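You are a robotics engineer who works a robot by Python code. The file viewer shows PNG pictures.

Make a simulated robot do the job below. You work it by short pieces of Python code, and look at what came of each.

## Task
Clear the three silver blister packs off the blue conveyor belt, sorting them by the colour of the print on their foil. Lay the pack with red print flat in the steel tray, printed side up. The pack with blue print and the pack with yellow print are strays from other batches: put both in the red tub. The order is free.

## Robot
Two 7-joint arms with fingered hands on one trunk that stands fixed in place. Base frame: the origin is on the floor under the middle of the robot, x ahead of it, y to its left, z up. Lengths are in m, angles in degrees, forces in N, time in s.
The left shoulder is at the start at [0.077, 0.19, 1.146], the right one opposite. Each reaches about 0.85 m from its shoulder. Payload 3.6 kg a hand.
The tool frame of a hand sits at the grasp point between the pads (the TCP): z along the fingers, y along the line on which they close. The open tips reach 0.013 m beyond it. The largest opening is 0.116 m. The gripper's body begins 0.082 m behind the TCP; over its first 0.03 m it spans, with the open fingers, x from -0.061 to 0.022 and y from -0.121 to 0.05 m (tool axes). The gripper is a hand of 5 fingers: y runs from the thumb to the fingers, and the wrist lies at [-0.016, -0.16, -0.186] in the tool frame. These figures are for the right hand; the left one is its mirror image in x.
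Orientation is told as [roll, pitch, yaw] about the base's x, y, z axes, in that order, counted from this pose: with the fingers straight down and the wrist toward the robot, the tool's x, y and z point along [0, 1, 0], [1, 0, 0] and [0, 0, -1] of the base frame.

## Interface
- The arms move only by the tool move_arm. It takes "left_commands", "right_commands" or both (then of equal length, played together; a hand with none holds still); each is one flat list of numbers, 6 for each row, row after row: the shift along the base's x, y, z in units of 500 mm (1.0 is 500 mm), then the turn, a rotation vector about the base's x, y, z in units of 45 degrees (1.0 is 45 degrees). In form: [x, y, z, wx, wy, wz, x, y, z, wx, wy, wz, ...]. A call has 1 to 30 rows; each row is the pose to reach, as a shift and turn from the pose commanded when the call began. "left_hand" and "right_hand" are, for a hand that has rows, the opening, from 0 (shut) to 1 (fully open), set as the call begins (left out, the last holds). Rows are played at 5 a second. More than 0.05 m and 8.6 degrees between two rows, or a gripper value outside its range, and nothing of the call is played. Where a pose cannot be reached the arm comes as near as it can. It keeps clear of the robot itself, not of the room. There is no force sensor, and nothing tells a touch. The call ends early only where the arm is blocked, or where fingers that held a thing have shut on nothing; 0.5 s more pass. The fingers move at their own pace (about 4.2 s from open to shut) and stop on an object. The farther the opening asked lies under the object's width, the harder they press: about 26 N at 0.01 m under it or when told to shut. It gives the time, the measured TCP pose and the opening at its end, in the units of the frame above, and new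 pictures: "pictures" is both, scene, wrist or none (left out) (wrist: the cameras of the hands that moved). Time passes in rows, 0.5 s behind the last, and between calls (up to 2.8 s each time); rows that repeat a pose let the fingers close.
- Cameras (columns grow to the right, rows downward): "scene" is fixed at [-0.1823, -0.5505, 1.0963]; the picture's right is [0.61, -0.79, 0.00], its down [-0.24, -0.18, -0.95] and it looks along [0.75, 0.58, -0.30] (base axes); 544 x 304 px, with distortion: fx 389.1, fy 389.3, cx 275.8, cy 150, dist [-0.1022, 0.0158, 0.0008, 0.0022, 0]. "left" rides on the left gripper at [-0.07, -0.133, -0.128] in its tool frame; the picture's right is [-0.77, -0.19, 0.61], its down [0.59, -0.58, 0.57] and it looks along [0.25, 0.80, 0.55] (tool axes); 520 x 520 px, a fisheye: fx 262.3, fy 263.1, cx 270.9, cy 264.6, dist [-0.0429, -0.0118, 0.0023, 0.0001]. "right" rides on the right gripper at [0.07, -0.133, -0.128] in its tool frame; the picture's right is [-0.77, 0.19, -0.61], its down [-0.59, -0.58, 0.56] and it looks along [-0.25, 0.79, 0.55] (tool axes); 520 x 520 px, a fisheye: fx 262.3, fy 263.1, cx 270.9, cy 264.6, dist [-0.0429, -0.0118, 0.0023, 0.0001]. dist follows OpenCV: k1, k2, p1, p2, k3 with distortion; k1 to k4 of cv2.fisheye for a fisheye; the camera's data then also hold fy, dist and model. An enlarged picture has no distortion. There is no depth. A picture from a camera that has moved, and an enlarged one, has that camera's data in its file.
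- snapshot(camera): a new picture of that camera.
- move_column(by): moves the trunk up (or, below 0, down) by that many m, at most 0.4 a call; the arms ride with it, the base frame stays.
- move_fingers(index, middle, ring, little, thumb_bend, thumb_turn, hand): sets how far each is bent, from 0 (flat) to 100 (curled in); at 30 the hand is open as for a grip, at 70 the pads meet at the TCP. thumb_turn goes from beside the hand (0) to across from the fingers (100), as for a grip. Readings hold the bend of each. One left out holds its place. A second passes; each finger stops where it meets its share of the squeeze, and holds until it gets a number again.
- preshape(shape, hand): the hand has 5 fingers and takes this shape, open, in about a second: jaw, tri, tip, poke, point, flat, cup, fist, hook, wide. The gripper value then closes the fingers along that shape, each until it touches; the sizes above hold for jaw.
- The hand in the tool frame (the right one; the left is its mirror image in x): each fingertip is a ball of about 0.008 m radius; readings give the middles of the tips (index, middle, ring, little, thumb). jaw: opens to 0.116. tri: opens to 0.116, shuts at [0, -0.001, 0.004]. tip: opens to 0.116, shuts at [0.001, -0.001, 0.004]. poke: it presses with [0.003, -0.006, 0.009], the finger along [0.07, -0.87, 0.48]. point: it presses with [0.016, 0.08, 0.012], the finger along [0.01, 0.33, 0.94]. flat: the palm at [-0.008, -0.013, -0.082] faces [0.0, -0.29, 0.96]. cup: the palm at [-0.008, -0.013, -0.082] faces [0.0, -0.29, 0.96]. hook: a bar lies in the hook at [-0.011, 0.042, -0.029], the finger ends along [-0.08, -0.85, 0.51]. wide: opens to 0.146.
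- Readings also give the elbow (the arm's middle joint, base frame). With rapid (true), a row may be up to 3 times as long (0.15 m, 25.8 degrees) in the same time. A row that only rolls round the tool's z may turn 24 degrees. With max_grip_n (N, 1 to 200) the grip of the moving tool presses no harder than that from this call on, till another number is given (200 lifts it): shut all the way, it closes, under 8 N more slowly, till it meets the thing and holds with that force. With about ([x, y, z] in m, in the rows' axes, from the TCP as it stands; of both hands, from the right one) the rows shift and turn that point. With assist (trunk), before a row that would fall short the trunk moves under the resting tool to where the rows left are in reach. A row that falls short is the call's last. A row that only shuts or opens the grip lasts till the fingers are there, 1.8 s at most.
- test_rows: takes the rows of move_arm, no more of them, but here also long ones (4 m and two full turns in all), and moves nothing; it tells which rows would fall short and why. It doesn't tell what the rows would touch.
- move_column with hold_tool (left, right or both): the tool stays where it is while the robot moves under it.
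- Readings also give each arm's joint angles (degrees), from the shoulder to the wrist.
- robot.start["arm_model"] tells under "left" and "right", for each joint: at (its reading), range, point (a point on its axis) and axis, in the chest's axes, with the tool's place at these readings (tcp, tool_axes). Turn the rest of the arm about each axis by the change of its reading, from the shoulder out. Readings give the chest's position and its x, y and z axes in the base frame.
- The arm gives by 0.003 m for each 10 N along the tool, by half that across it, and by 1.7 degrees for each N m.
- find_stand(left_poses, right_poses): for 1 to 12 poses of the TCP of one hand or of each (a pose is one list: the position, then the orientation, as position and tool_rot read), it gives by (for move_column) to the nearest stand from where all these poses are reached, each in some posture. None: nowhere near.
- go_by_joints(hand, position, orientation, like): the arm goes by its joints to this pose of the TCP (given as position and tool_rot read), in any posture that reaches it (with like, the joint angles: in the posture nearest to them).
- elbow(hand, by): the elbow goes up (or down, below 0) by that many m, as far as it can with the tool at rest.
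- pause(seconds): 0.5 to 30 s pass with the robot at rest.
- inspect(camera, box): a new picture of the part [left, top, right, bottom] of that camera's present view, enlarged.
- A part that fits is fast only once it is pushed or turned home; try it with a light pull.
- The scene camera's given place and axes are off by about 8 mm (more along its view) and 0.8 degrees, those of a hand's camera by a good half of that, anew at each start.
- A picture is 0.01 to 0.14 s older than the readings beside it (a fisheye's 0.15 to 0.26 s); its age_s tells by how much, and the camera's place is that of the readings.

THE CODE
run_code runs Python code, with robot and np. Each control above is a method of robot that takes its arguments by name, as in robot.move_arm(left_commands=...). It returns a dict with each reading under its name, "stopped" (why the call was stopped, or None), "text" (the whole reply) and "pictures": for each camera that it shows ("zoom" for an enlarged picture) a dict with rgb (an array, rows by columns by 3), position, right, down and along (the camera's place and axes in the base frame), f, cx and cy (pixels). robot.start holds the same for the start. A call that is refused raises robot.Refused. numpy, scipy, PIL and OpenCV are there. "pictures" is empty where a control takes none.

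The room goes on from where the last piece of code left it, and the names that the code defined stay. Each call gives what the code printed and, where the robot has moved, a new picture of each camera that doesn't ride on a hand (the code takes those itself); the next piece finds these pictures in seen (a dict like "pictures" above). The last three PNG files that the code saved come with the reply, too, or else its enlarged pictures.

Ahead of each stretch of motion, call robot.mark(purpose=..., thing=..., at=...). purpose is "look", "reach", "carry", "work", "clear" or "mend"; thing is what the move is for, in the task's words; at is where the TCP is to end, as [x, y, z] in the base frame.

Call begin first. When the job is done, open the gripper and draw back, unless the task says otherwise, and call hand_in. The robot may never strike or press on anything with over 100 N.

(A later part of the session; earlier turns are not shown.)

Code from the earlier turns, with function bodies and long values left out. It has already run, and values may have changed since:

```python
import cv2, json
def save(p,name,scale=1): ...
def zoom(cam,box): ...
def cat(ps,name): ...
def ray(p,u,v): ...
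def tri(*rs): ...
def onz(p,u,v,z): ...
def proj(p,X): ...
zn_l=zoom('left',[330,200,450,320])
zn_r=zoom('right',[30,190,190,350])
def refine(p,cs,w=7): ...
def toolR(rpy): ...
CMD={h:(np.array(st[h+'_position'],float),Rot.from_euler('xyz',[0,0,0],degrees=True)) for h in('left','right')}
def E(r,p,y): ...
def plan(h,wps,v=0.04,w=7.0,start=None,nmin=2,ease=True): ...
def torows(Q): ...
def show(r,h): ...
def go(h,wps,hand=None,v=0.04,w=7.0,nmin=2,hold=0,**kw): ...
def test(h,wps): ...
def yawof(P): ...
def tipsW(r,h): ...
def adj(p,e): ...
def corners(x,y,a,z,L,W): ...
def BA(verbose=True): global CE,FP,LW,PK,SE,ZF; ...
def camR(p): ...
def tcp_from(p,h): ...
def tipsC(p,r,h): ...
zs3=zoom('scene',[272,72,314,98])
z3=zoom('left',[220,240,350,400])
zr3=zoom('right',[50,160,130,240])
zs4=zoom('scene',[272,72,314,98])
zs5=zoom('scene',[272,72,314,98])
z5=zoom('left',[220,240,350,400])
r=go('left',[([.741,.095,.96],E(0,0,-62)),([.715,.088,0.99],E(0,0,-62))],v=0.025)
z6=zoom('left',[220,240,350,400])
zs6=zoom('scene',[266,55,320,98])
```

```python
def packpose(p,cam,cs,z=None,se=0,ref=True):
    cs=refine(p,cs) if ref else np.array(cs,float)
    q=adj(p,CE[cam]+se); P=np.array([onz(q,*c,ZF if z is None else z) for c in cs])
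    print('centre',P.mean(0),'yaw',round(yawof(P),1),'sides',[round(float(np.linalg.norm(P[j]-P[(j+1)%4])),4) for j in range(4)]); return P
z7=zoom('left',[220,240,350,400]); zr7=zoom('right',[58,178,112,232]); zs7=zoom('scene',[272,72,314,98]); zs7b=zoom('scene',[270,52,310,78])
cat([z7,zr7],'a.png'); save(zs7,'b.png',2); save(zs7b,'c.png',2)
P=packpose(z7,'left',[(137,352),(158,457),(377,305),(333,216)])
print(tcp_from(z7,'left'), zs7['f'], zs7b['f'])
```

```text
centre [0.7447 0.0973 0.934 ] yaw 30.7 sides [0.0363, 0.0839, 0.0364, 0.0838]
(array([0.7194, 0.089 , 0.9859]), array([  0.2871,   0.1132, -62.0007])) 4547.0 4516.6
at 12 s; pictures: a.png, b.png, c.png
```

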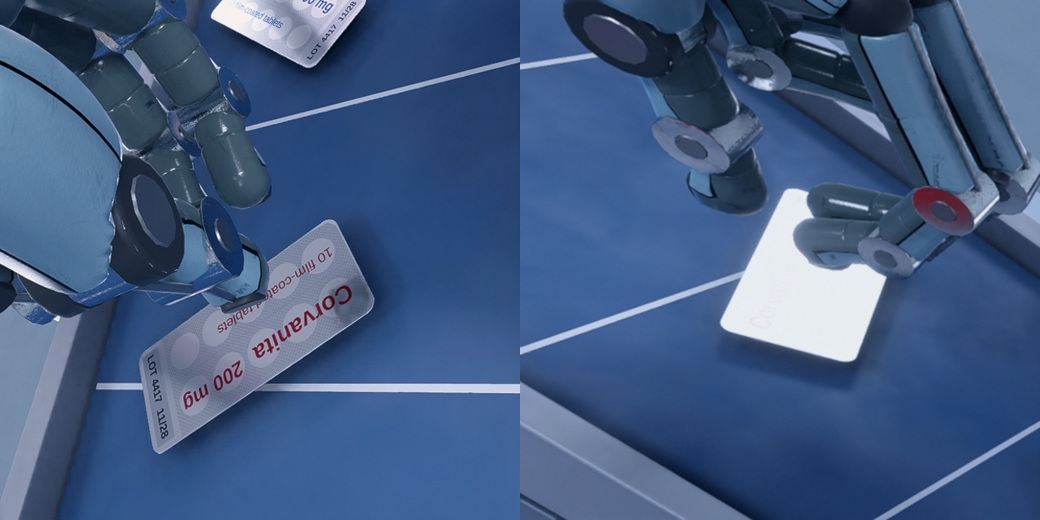

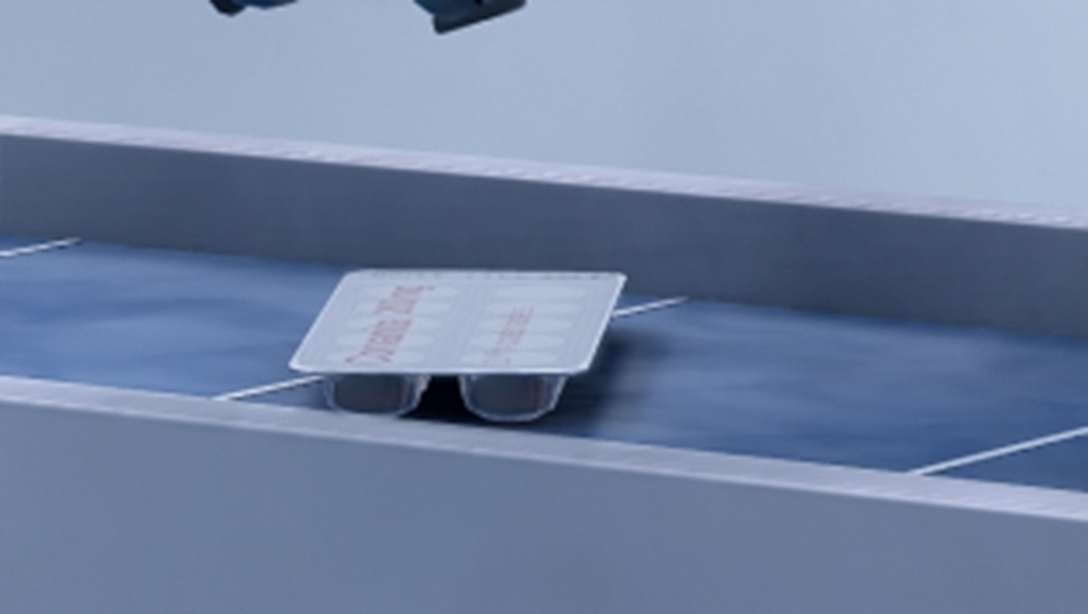

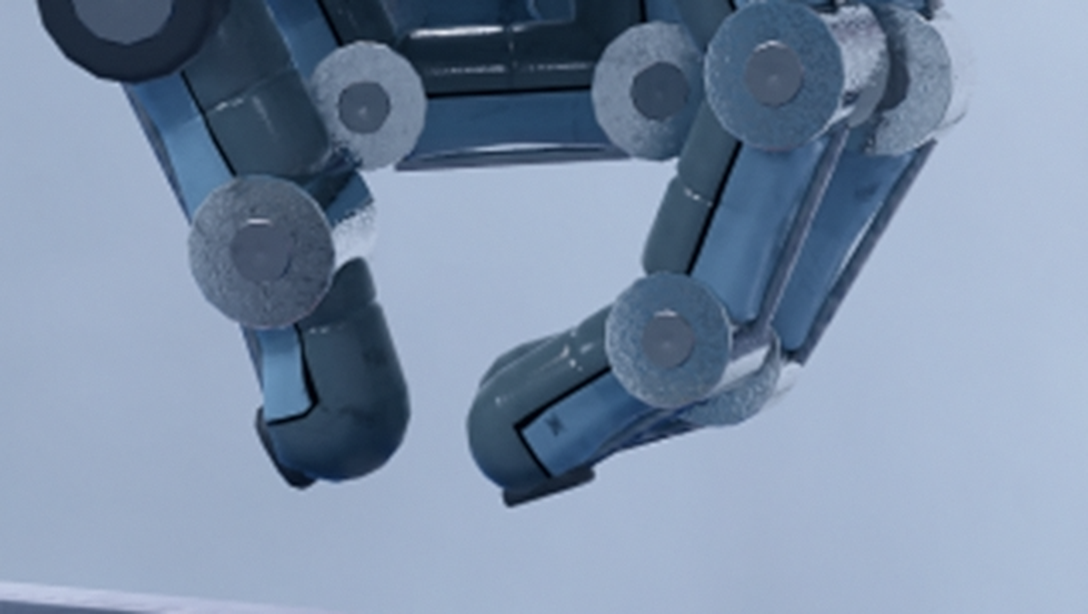

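```python
CMD['left']=(np.array([0.719,0.088,0.9863]),E(0.2,0.15,-62.05))
robot.mark(purpose='mend',thing='blister pack with red print',at=[0.741,0.096,0.937])
r=go('left',[([.738,.094,.968],E(0,0,-59.5)),([.7410,.0958,0.9370],E(0,0,-59.2))],hand=0.38,v=0.012,max_grip_n=8); H8=r
zs8=zoom('scene',[272,72,314,98]); z8=zoom('left',[220,240,350,400]); zr8=zoom('right',[55,170,125,240])
save(zs8,'a.png',2); cat([z8,zr8],'b.png'); print(tcp_from(z8,'left'))
```

```text
7 rows
t 13.7 stopped None left [0.7405, 0.0941, 0.9391] [-0.3, 0.0, -59.5] open 0.0435 bend [55.0, 55.0, 95.0, 96.0, 55.0, 100.0]
  tips [[-0.0092, 0.0291, 0.004], [0.0091, 0.0301, 0.0044], [0.0263, -0.0262, -0.0518], [0.0359, -0.0289, -0.0604], [0.0012, -0.031, 0.0045]]
  joints [80.1, 28.7, -20.8, 28.8, 80.9, -71.5, -58.5] elbow [0.3825, 0.2425, 1.1015] chest [0.0386, -0.0001, 1.141]
(array([0.7414, 0.0958, 0.939 ]), array([ -0.0279,  -0.0336, -59.4293]))
at 14 s; pictures: scene, a.png, b.png
```

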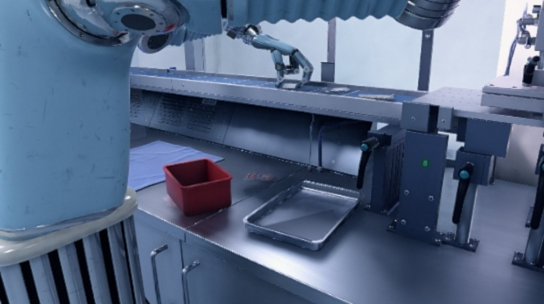

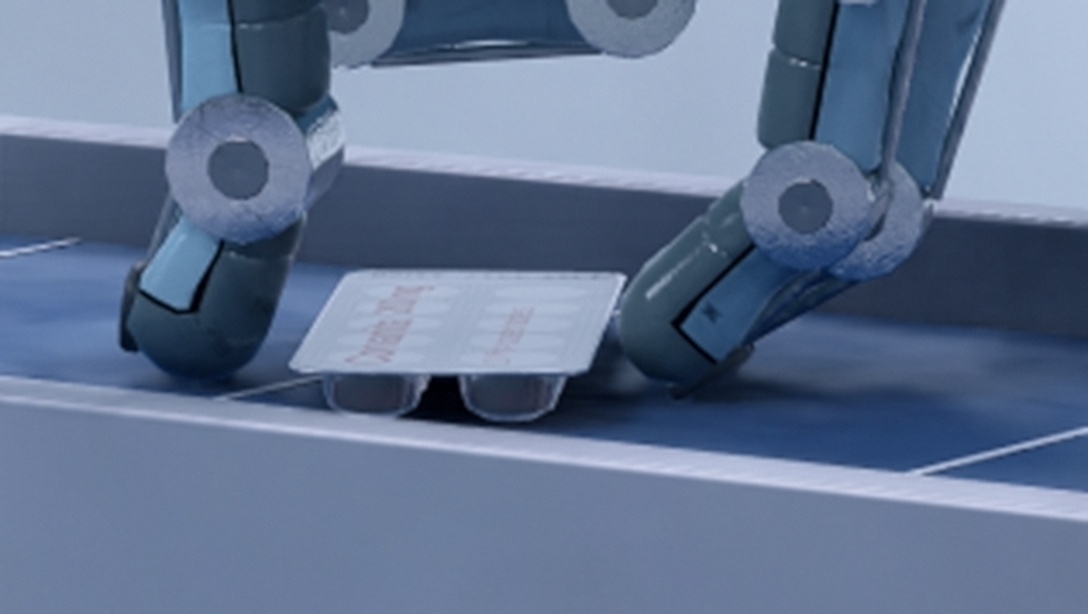

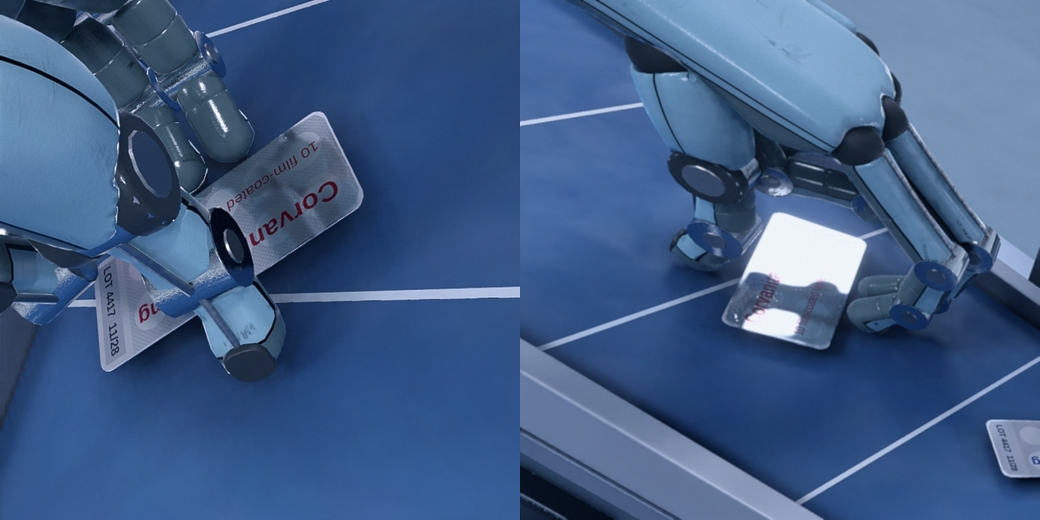

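```python
r=robot.move_arm(left_commands=[0]*6,left_hand=0.0,max_grip_n=2); show(r,'left'); H9=r
zs9=zoom('scene',[272,72,314,98]); z9=zoom('left',[220,240,350,400]); zr9=zoom('right',[55,170,125,240])
save(zs9,'a.png',2); cat([z9,zr9],'b.png'); print(tcp_from(z9,'left'))
```

```text
t 14.8 stopped None left [0.7405, 0.094, 0.9392] [-0.3, -0.1, -59.5] open 0.0334 bend [58.0, 58.0, 97.0, 98.0, 59.0, 100.0]
  tips [[-0.0085, 0.0251, 0.004], [0.0088, 0.0253, 0.0054], [0.0261, -0.027, -0.0552], [0.0363, -0.0285, -0.0624], [0.0002, -0.0245, 0.0044]]
  joints [80.2, 28.7, -20.7, 28.6, 80.9, -71.5, -58.7] elbow [0.3825, 0.2425, 1.1015] chest [0.0385, -0.0, 1.141]
(array([0.7415, 0.0958, 0.9392]), array([ -0.0786,  -0.1543, -59.4151]))
at 15 s; pictures: scene, a.png, b.png
```

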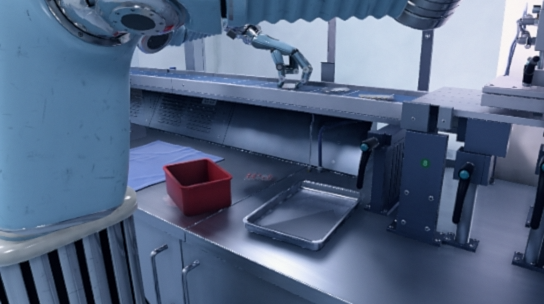

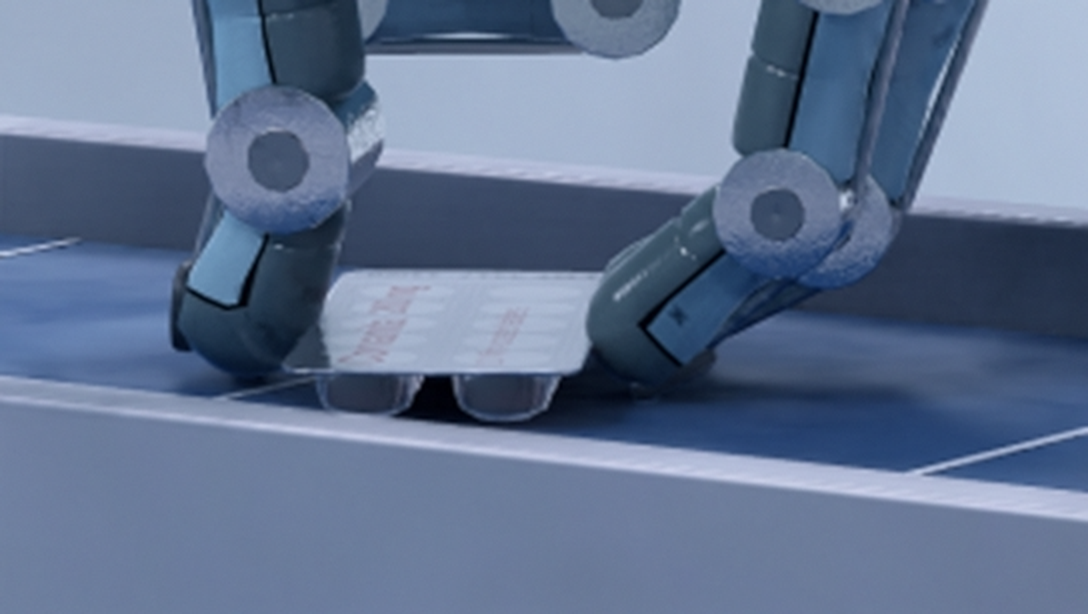

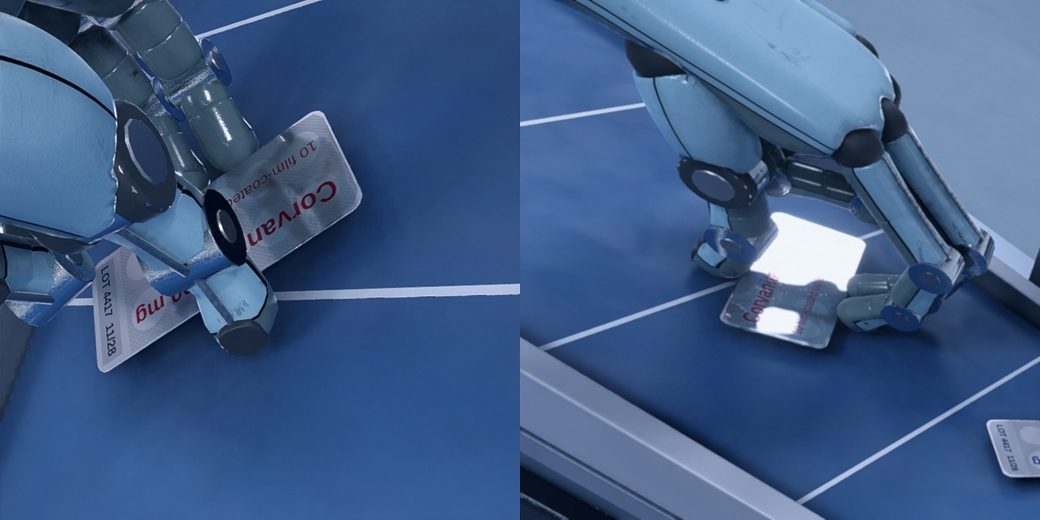

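```python
robot.mark(purpose='carry',thing='blister pack with red print',at=[0.445,-0.160,0.740])
r=go('left',[([.7410,.0958,0.9490],E(0,0,-59.2))],v=0.005); H10=r
zs10=zoom('scene',[272,72,314,98]); z10=zoom('left',[220,240,350,400])
save(zs10,'a.png',2); cat([z9,z10],'b.png'); print(tcp_from(z10,'left'))
```

```text
5 rows
t 16.3 stopped None left [0.7401, 0.0951, 0.948] [-0.3, 0.1, -59.5] open 0.0334 bend [58.0, 58.0, 97.0, 98.0, 59.0, 100.0]
  tips [[-0.0091, 0.0258, 0.0059], [0.0103, 0.0253, 0.0049], [0.0261, -0.027, -0.0552], [0.0372, -0.0285, -0.0635], [0.0002, -0.0245, 0.0044]]
  joints [80.8, 29.2, -20.8, 29.5, 80.6, -72.4, -57.4] elbow [0.3844, 0.2466, 1.1075] chest [0.0391, -0.0001, 1.1409]
(array([0.7416, 0.0956, 0.9506]), array([ -0.1015,   0.0616, -59.5032]))
at 16 s; pictures: scene, a.png, b.png
```

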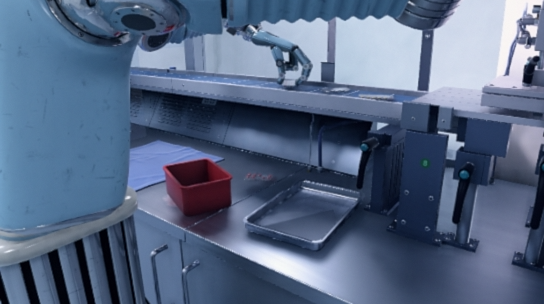

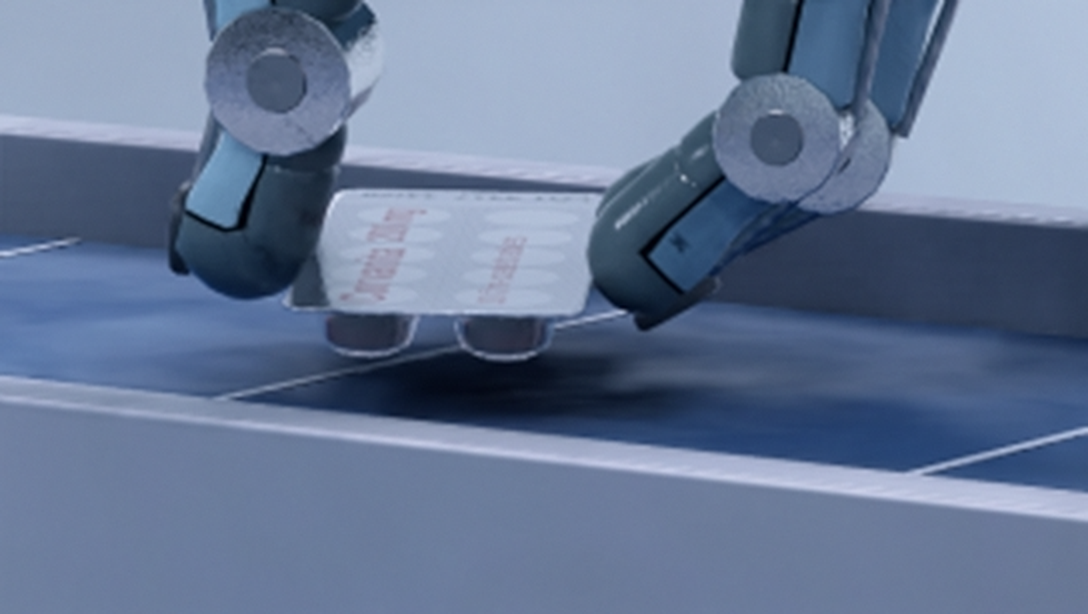

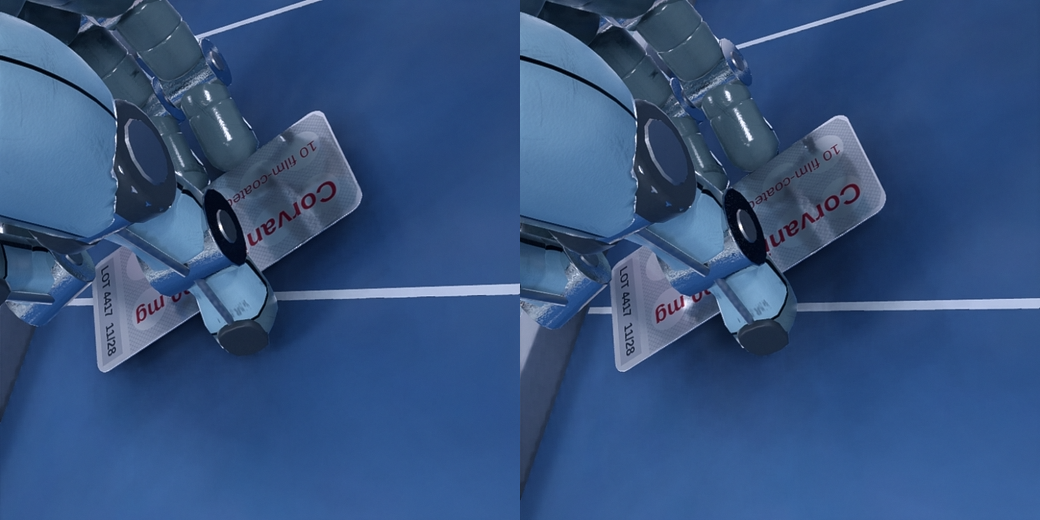

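```python
zs10b=zoom('scene',[272,72,314,98])
r=robot.pause(seconds=1.0); show(r,'left')
zs11=zoom('scene',[272,72,314,98]); z11=zoom('left',[220,240,350,400])
save(zs11,'a.png',2); cat([z10,z11],'b.png')
def shift(a,b,box):
    x0,y0,x1,y1=box
    A=cv2.cvtColor(a['rgb'],cv2.COLOR_RGB2GRAY).astype(np.float32);B=cv2.cvtColor(b['rgb'],cv2.COLOR_RGB2GRAY).astype(np.float32)
    m=cv2.matchTemplate(B,A[y0:y1,x0:x1],cv2.TM_CCOEFF_NORMED); _,mx,_,(x,y)=cv2.minMaxLoc(m)
    def sub(a,b,c): return 0.5*(a-c)/(a-2*b+c)
    return round(float(x+sub(*m[y,x-1:x+2])-x0),2),round(float(y+sub(*m[y-1:y+2,x])-y0),2),round(mx,2)
for z in (zs10b,zs11): print([shift(zs10,z,b) for b in([115,18,165,62],[165,100,220,160],[230,100,285,160],[365,45,410,92])])
print(shift(z10,z11,[270,130,350,240]),shift(z10,z11,[95,280,150,350]))
```

```text
t 17.3 stopped None left [0.7401, 0.0954, 0.9478] [-0.3, 0.1, -59.5] open 0.0334 bend [58.0, 58.0, 97.0, 98.0, 59.0, 100.0]
  tips [[-0.0091, 0.0258, 0.0059], [0.0103, 0.0253, 0.0049], [0.0261, -0.027, -0.0552], [0.0372, -0.0285, -0.0635], [0.0002, -0.0245, 0.0044]]
  joints [80.7, 29.2, -20.8, 29.5, 80.6, -72.4, -57.4] elbow [0.3852, 0.2483, 1.1093] chest [0.0391, -0.0, 1.1409]
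[(-0.01, 0.01, 1.0), (0.08, 0.05, 1.0), (-0.01, 0.09, 1.0), (0.03, 0.0, 1.0)]
[(-0.09, -1.07, 0.96), (-0.07, -1.23, 0.97), (0.02, -0.9, 0.98), (-0.02, -1.25, 0.96)]
(0.0, 0.0, 1.0) (-0.01, 0.01, 1.0)
at 17 s; pictures: scene, a.png, b.png
```

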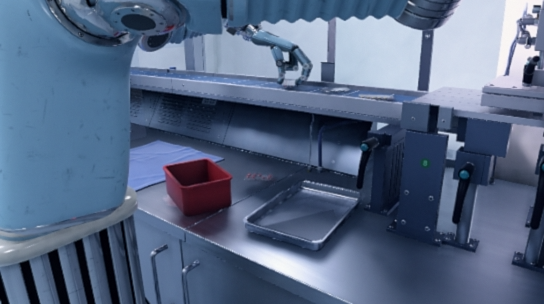

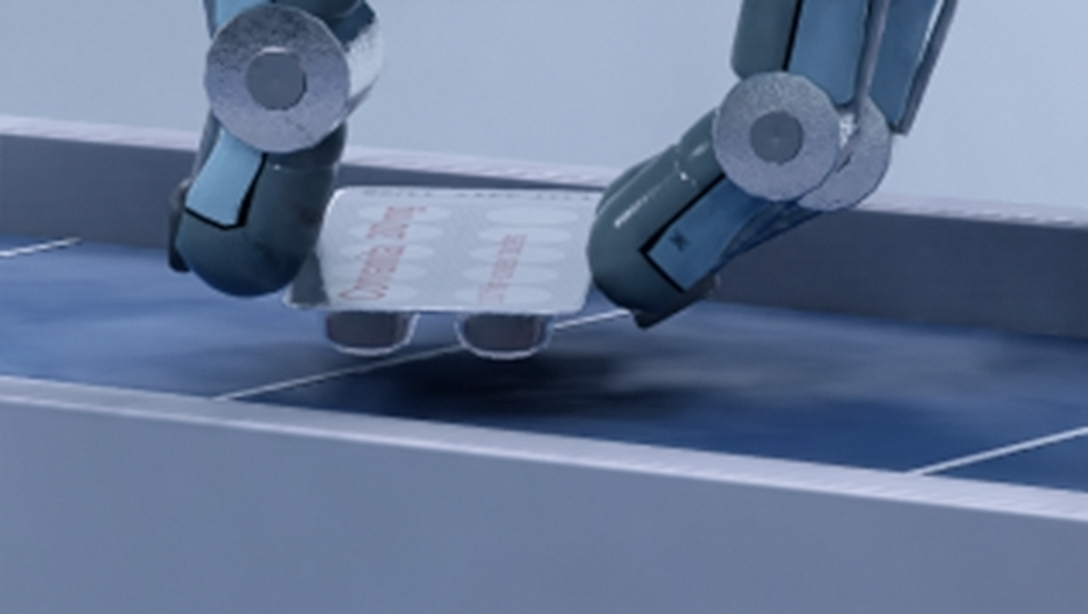

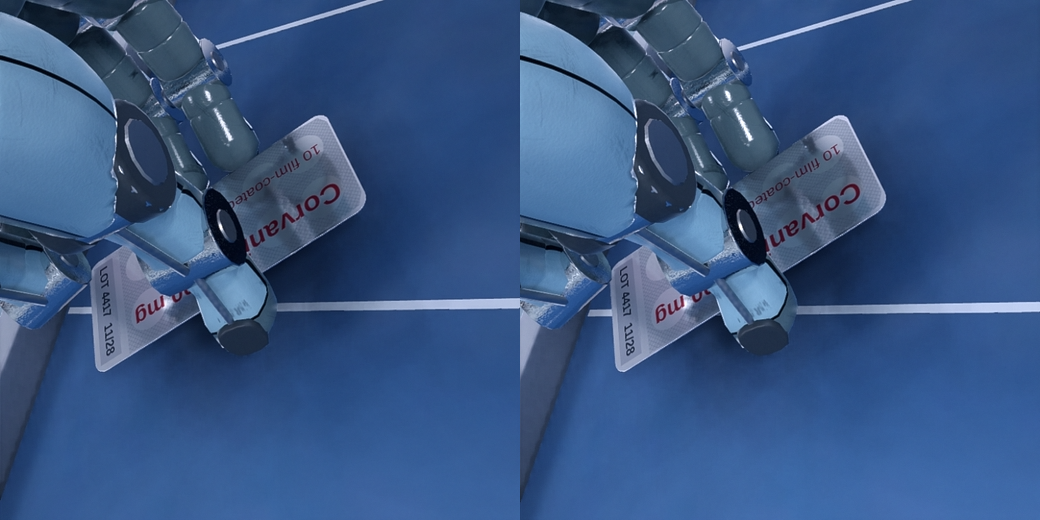

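```python
print(onz(adj(zn_l,CE['left']+SE['L0']),300,228,.938))
robot.mark(purpose='carry',thing='blister pack with red print',at=[0.445,-0.160,0.738])
r=go('left',[([.728,.092,.980],E(0,0,-59.5)),([.60,.035,.985],E(0,0,-61)),([.52,-.045,.95],E(0,0,-63)),([.458,-.14,.84],E(0,0,-65)),([.445,-.160,.765],E(0,0,-65))],v=0.03); H12=r
z12=zoom('left',[220,240,350,400]); P12=robot.snapshot(camera='left')['pictures']['left']; zs12=zoom('scene',[235,160,375,260])
cat([z12,P12],'a.png'); save(zs12,'b.png',2); print(tcp_from(z12,'left'))
```

```text
[0.6328 0.0493 0.938 ]
20 rows
t 21.5 stopped None left [0.4431, -0.1605, 0.7645] [-0.1, 0.3, -65.2] open 0.033 bend [58.0, 58.0, 97.0, 98.0, 59.0, 100.0]
  tips [[-0.0091, 0.0258, 0.0059], [0.0103, 0.0253, 0.0049], [0.0261, -0.027, -0.0552], [0.0372, -0.0285, -0.0635], [0.0002, -0.0245, 0.0044]]
  joints [41.2, 19.0, -50.1, 102.5, 37.8, -57.5, 1.8] elbow [0.2609, 0.2456, 0.8984] chest [0.039, -0.0002, 1.1409]
(array([ 0.4442, -0.1594,  0.7666]), array([  0.0303,   0.1378, -65.2049]))
at 22 s; pictures: scene, a.png, b.png
```

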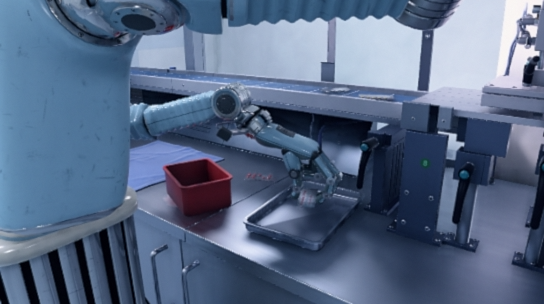

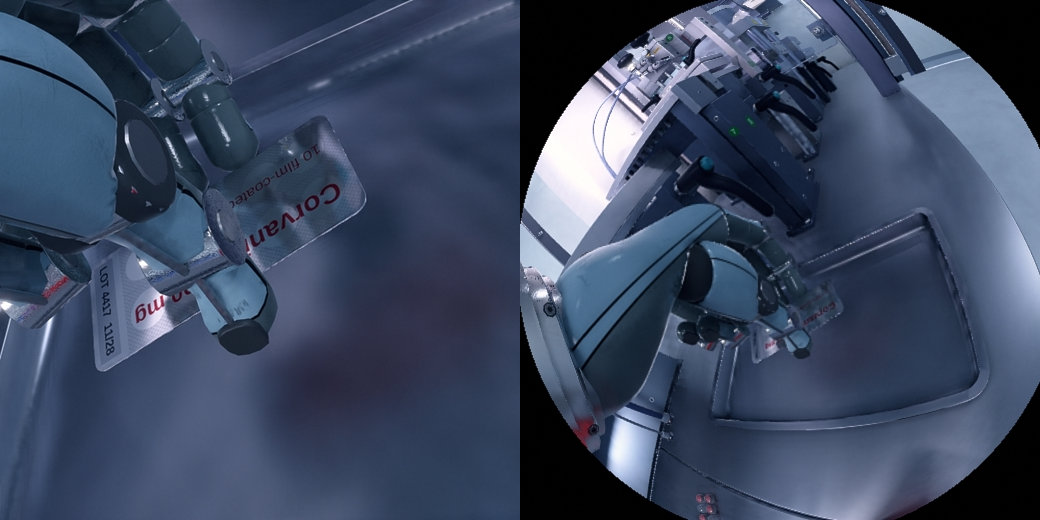

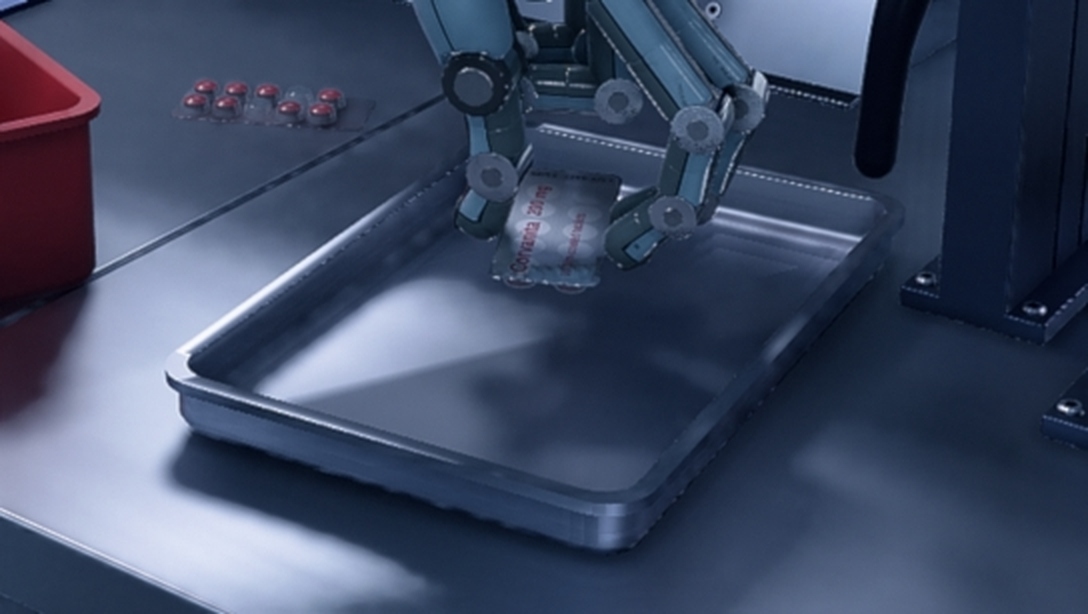

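```python
za=zoom('left',[360,180,490,420]); zb=zoom('left',[100,380,260,520]); zc=zoom('scene',[240,165,285,190]); zd=zoom('right',[20,305,70,350]); ze=zoom('scene',[295,228,340,256])
cat([za,zb,zd],'a.png'); cat([zc,ze],'b.png')
```

```text
at 22 s; pictures: a.png, b.png
```

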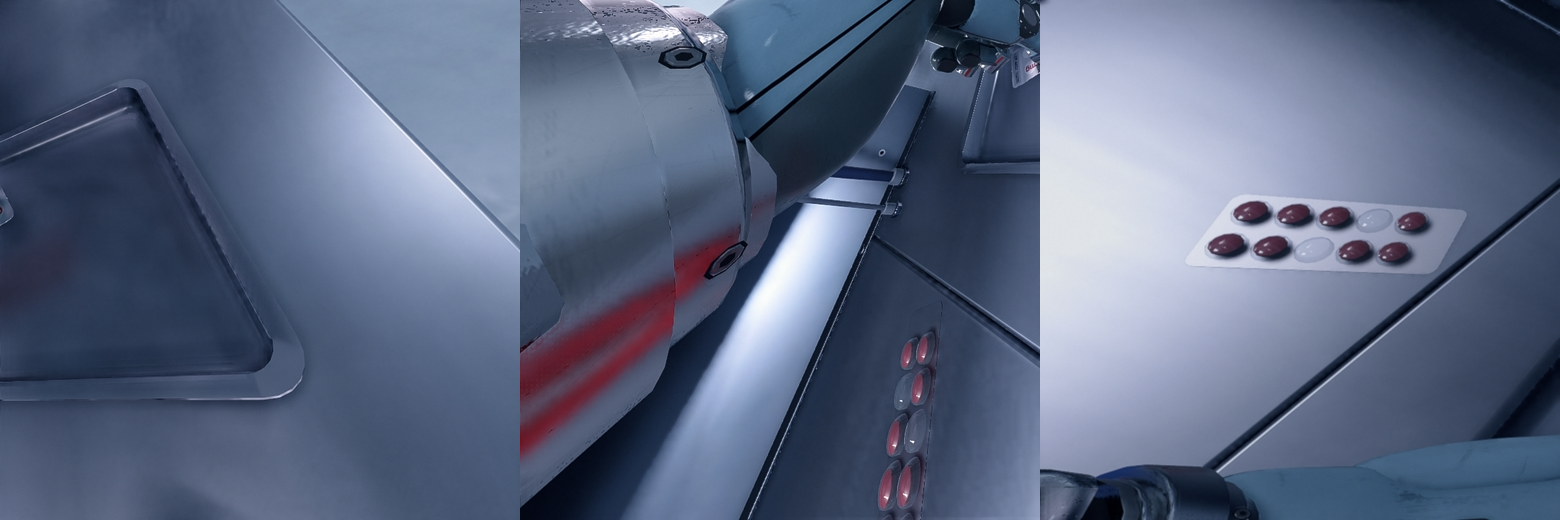

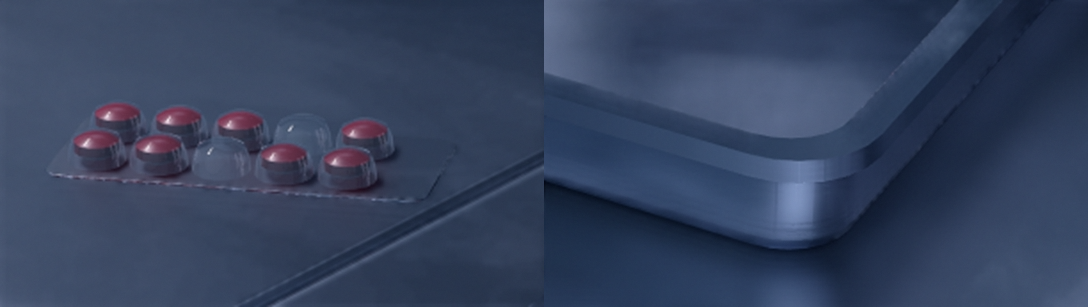

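```python
aL=lambda p:adj(p,CE['left']); aR=lambda p:adj(p,CE['right']); aS=lambda p:adj(p,CE['scene'])
print(tri(ray(aS(zc),45,176),ray(aR(zd),143,266)))
print(tri(ray(aS(zc),426,202),ray(aR(zd),395,274),ray(aL(zb),422,302)))
print(tri(ray(aS(zc),462,143),ray(aR(zd),430,210)))
print('tablet',tri(ray(aS(zc),346,158),ray(aR(zd),353,252),ray(aL(zb),404,347)))
print('seam',tri(ray(aL(zb),357,238),ray(aL(zn_l),409,339),ray(aR(zn_r),289,316)))
X,e=tri(ray(aS(ze),272,160),ray(aL(za),141,80)); print('tray NR',X,e)
print('tray NL',tri(ray(aS(zs12),166/2,366/2),ray(aL(za),298,388)))
for dz in (0.016,0.018,0.02,0.022,0.025): print(dz,proj(aS(ze),X+[.007,.007,-dz]))
```

```text
(array([0.5194, 0.0804, 0.72  ]), [0.0013, 0.0013])
(array([0.5546, 0.0058, 0.7176]), [0.0026, 0.0016, 0.0032])
(array([0.5875, 0.0202, 0.7199]), [0.0006, 0.0006])
tablet (array([0.5544, 0.026 , 0.7226]), [0.0031, 0.0016, 0.0037])
seam (array([ 0.6937, -0.0002,  0.7137]), [0.0021, 0.0035, 0.0021])
tray NR [ 0.332  -0.2505  0.74  ] [0.0028, 0.0028]
tray NL (array([ 0.3186, -0.0938,  0.7424]), [0.0006, 0.0006])
0.016 [[241.7058 224.9735]]
0.018 [[241.4272 235.6524]]
0.02 [[241.1491 246.3125]]
0.022 [[240.8715 256.9536]]
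0.025 [[240.4561 272.8799]]
at 22 s; pictures: none, as the robot has not moved
```

```python
robot.mark(purpose='carry',thing='blister pack with red print',at=[0.445,-0.160,0.735])
r=go('left',[([.445,-.160,.7352],E(0,0,-65))],v=0.012)
zs13=zoom('scene',[280,190,340,230]); z13=zoom('left',[220,240,350,400])
robot.mark(purpose='clear',thing='blister pack with red print',at=[0.445,-0.160,0.735])
r=robot.move_arm(left_commands=[0]*6,left_hand=0.45); show(r,'left')
zs14=zoom('scene',[280,190,340,230]); z14=zoom('left',[220,240,350,400])
cat([zs13,zs14],'a.png'); cat([z13,z14],'b.png')
```

```text
5 rows
t 22.9 stopped None left [0.4423, -0.1616, 0.7382] [-0.1, -0.1, -65.1] open 0.0328 bend [58.0, 58.0, 97.0, 98.0, 59.0, 100.0]
  tips [[-0.0089, 0.0243, 0.0044], [0.0103, 0.0253, 0.0049], [0.0261, -0.027, -0.0552], [0.0372, -0.0285, -0.0635], [0.0002, -0.0245, 0.0044]]
  joints [39.5, 18.5, -51.5, 98.8, 37.2, -52.9, -0.4] elbow [0.2559, 0.2465, 0.8917] chest [0.0386, 0.0001, 1.141]
t 24.2 stopped None left [0.4423, -0.1617, 0.7381] [-0.1, -0.1, -65.1] open 0.0556 bend [49.0, 50.0, 95.0, 96.0, 52.0, 100.0]
  tips [[-0.0084, 0.0379, 0.0043], [0.009, 0.0359, 0.0058], [0.0267, -0.0264, -0.051], [0.0371, -0.0294, -0.0603], [-0.0001, -0.0352, 0.0057]]
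  joints [39.4, 18.5, -51.6, 98.8, 37.1, -52.9, -0.4] elbow [0.2514, 0.2426, 0.8905] chest [0.0387, -0.0, 1.1409]
at 24 s; pictures: scene, a.png, b.png
```

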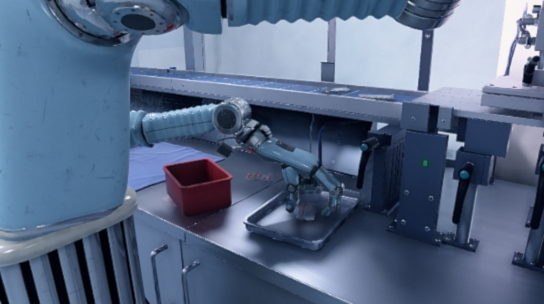

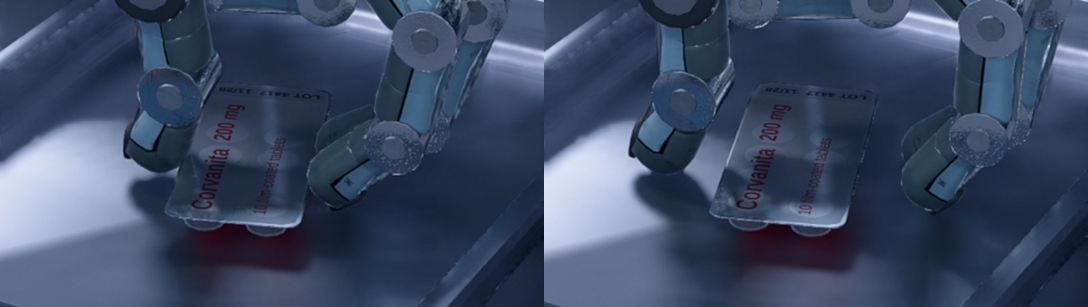

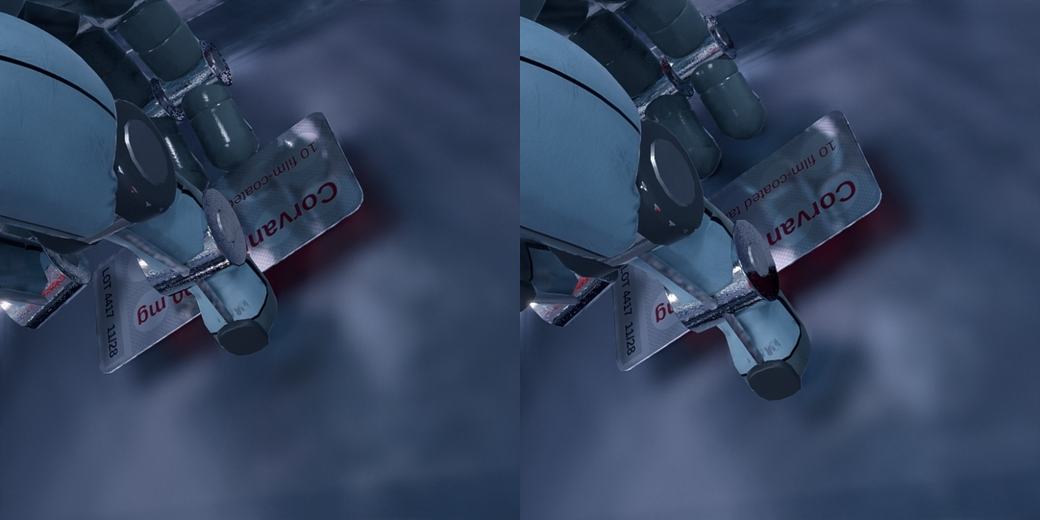

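```python
robot.mark(purpose='clear',thing='blister pack with red print',at=[0.48,0.30,1.04])
r=go('left',[([.445,-.152,.79],E(0,0,-65)),([.46,.0,.93],E(0,0,-58)),([.48,.30,1.04],E(0,0,-35))],v=0.045); HL=r
robot.mark(purpose='reach',thing='blister pack with yellow print',at=[0.723,-0.176,0.938])
r=robot.preshape(shape='tri',hand='right')
r=go('right',[([.67,-.19,1.06],E(0,0,16)),([.7227,-.176,0.975],E(0,0,22.4))],hand=0.42,v=0.03); G1=r
y1=zoom('right',[190,240,320,400]); ys1=zoom('scene',[345,65,410,110])
save(y1,'a.png',2); save(ys1,'b.png',2); print(tcp_from(y1,'right'))
print(proj(aR(y1),corners(*PK[2],ZF,*LW))*2)
```

```text
16 rows
t 27.9 stopped None left [0.4803, 0.3006, 1.0401] [-0.1, -0.3, -35.1] open 0.0525 bend [52.0, 52.0, 95.0, 96.0, 52.0, 100.0]
  tips [[-0.0091, 0.0342, 0.0051], [0.0105, 0.0333, 0.0041], [0.0247, -0.0264, -0.0506], [0.0371, -0.0289, -0.0602], [-0.0001, -0.0352, 0.0057]]
  joints [20.3, 68.7, 22.5, 115.1, 89.7, -81.7, -6.4] elbow [0.1444, 0.4796, 1.0426] chest [0.0394, 0.0006, 1.1402]
12 rows
t 31.9 stopped None right [0.7229, -0.1743, 0.9756] [-0.2, 0.2, 22.3] open 0.0488 bend [53.0, 53.0, 95.0, 96.0, 53.0, 100.0]
  tips [[0.0089, 0.0326, 0.0047], [-0.0092, 0.0322, 0.0047], [-0.0253, -0.0267, -0.051], [-0.0358, -0.0288, -0.0601], [0.0007, -0.0324, 0.0054]]
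  joints [63.5, 45.2, -24.2, 76.4, 56.7, -67.1, 4.4] elbow [0.3335, -0.3494, 1.0557] chest [0.0393, 0.0006, 1.1406]
(array([ 0.7216, -0.1757,  0.9753]), array([-0.2875,  0.0746, 22.3537]))
[[663.8208 837.8271]
 [699.4015 623.8165]
 [262.5925 330.7237]
 [156.1275 524.7467]]
at 32 s; pictures: scene, a.png, b.png
```

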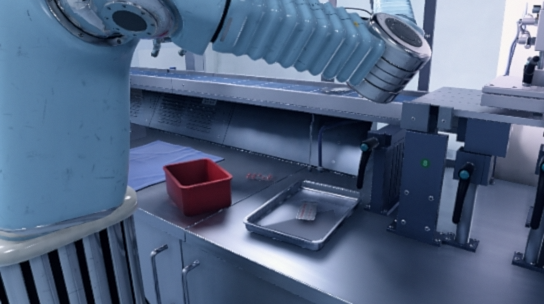

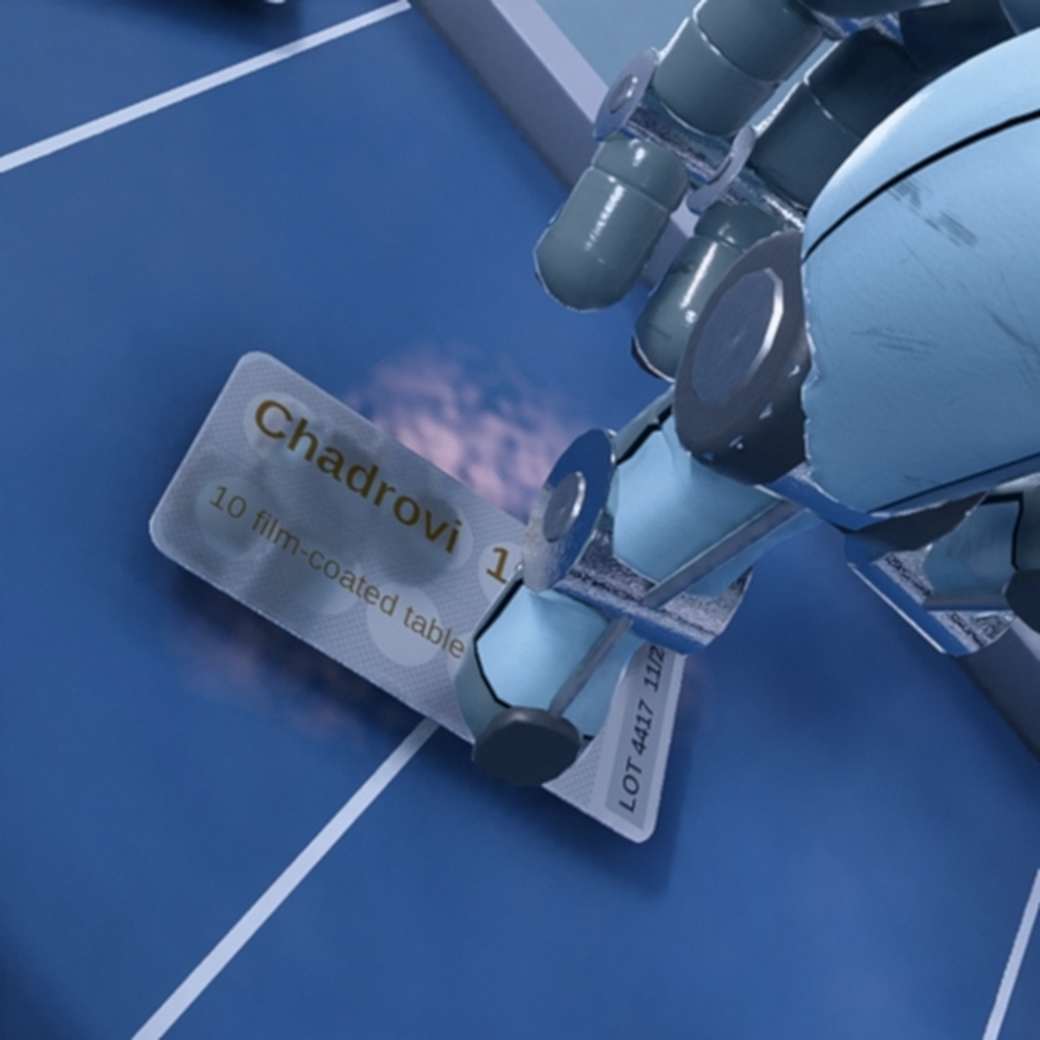

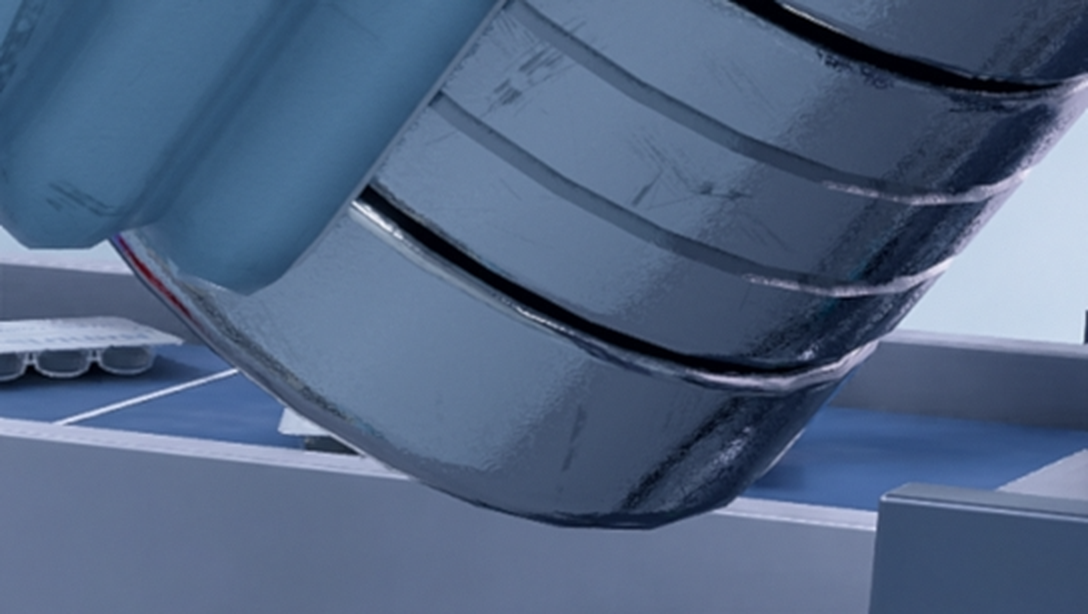

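```python
Q3=np.array([onz(aR(y1),u/2,v/2,ZF) for u,v in((650,848),(249,343),(143,538))]); cy=(Q3[0]+Q3[1])/2
print(cy,np.linalg.norm(Q3[0]-Q3[2]),np.linalg.norm(Q3[1]-Q3[2]),np.degrees(np.arctan2(*(Q3[0]-Q3[2])[[1,0]])))
tgt=np.array([cy[0]-0.0008,cy[1]+0.0012,0.9366]); print(tgt)
robot.mark(purpose='reach',thing='blister pack with yellow print',at=tgt.round(3).tolist())
r=go('right',[(tgt,E(0.15,0,22.4))],hand=0.39,v=0.013); G2=r
y2=zoom('right',[190,240,320,400]); Pl=robot.snapshot(camera='left')['pictures']['left']; u,v=proj(aL(Pl),tgt)[0]
yl2=zoom('left',[int(u-25),int(v-25),int(u+25),int(v+25)])
cat([y2,{'rgb':z8['rgb'][:,::-1]},yl2],'a.png'); save(Pl,'b.png',2); print(tcp_from(y2,'right'))
```

```text
[ 0.7203 -0.1776  0.934 ] 0.08299596355068625 0.03536211451507872 -67.56161971558925
[ 0.7195 -0.1764  0.9366]
5 rows
t 33.3 stopped None right [0.7191, -0.1753, 0.939] [-0.1, 0.0, 22.4] open 0.0473 bend [54.0, 54.0, 95.0, 96.0, 53.0, 100.0]
  tips [[0.0088, 0.031, 0.0043], [-0.0092, 0.0309, 0.0041], [-0.0249, -0.0264, -0.0522], [-0.0366, -0.0282, -0.0599], [-0.0008, -0.0304, 0.0043]]
  joints [59.3, 44.3, -24.5, 77.2, 55.1, -63.4, 4.2] elbow [0.3201, -0.3504, 1.0363] chest [0.039, 0.0007, 1.1407]
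(array([ 0.7195, -0.1758,  0.9387]), array([-0.2008, -0.251 , 22.3442]))
at 33 s; pictures: scene, a.png, b.png
```

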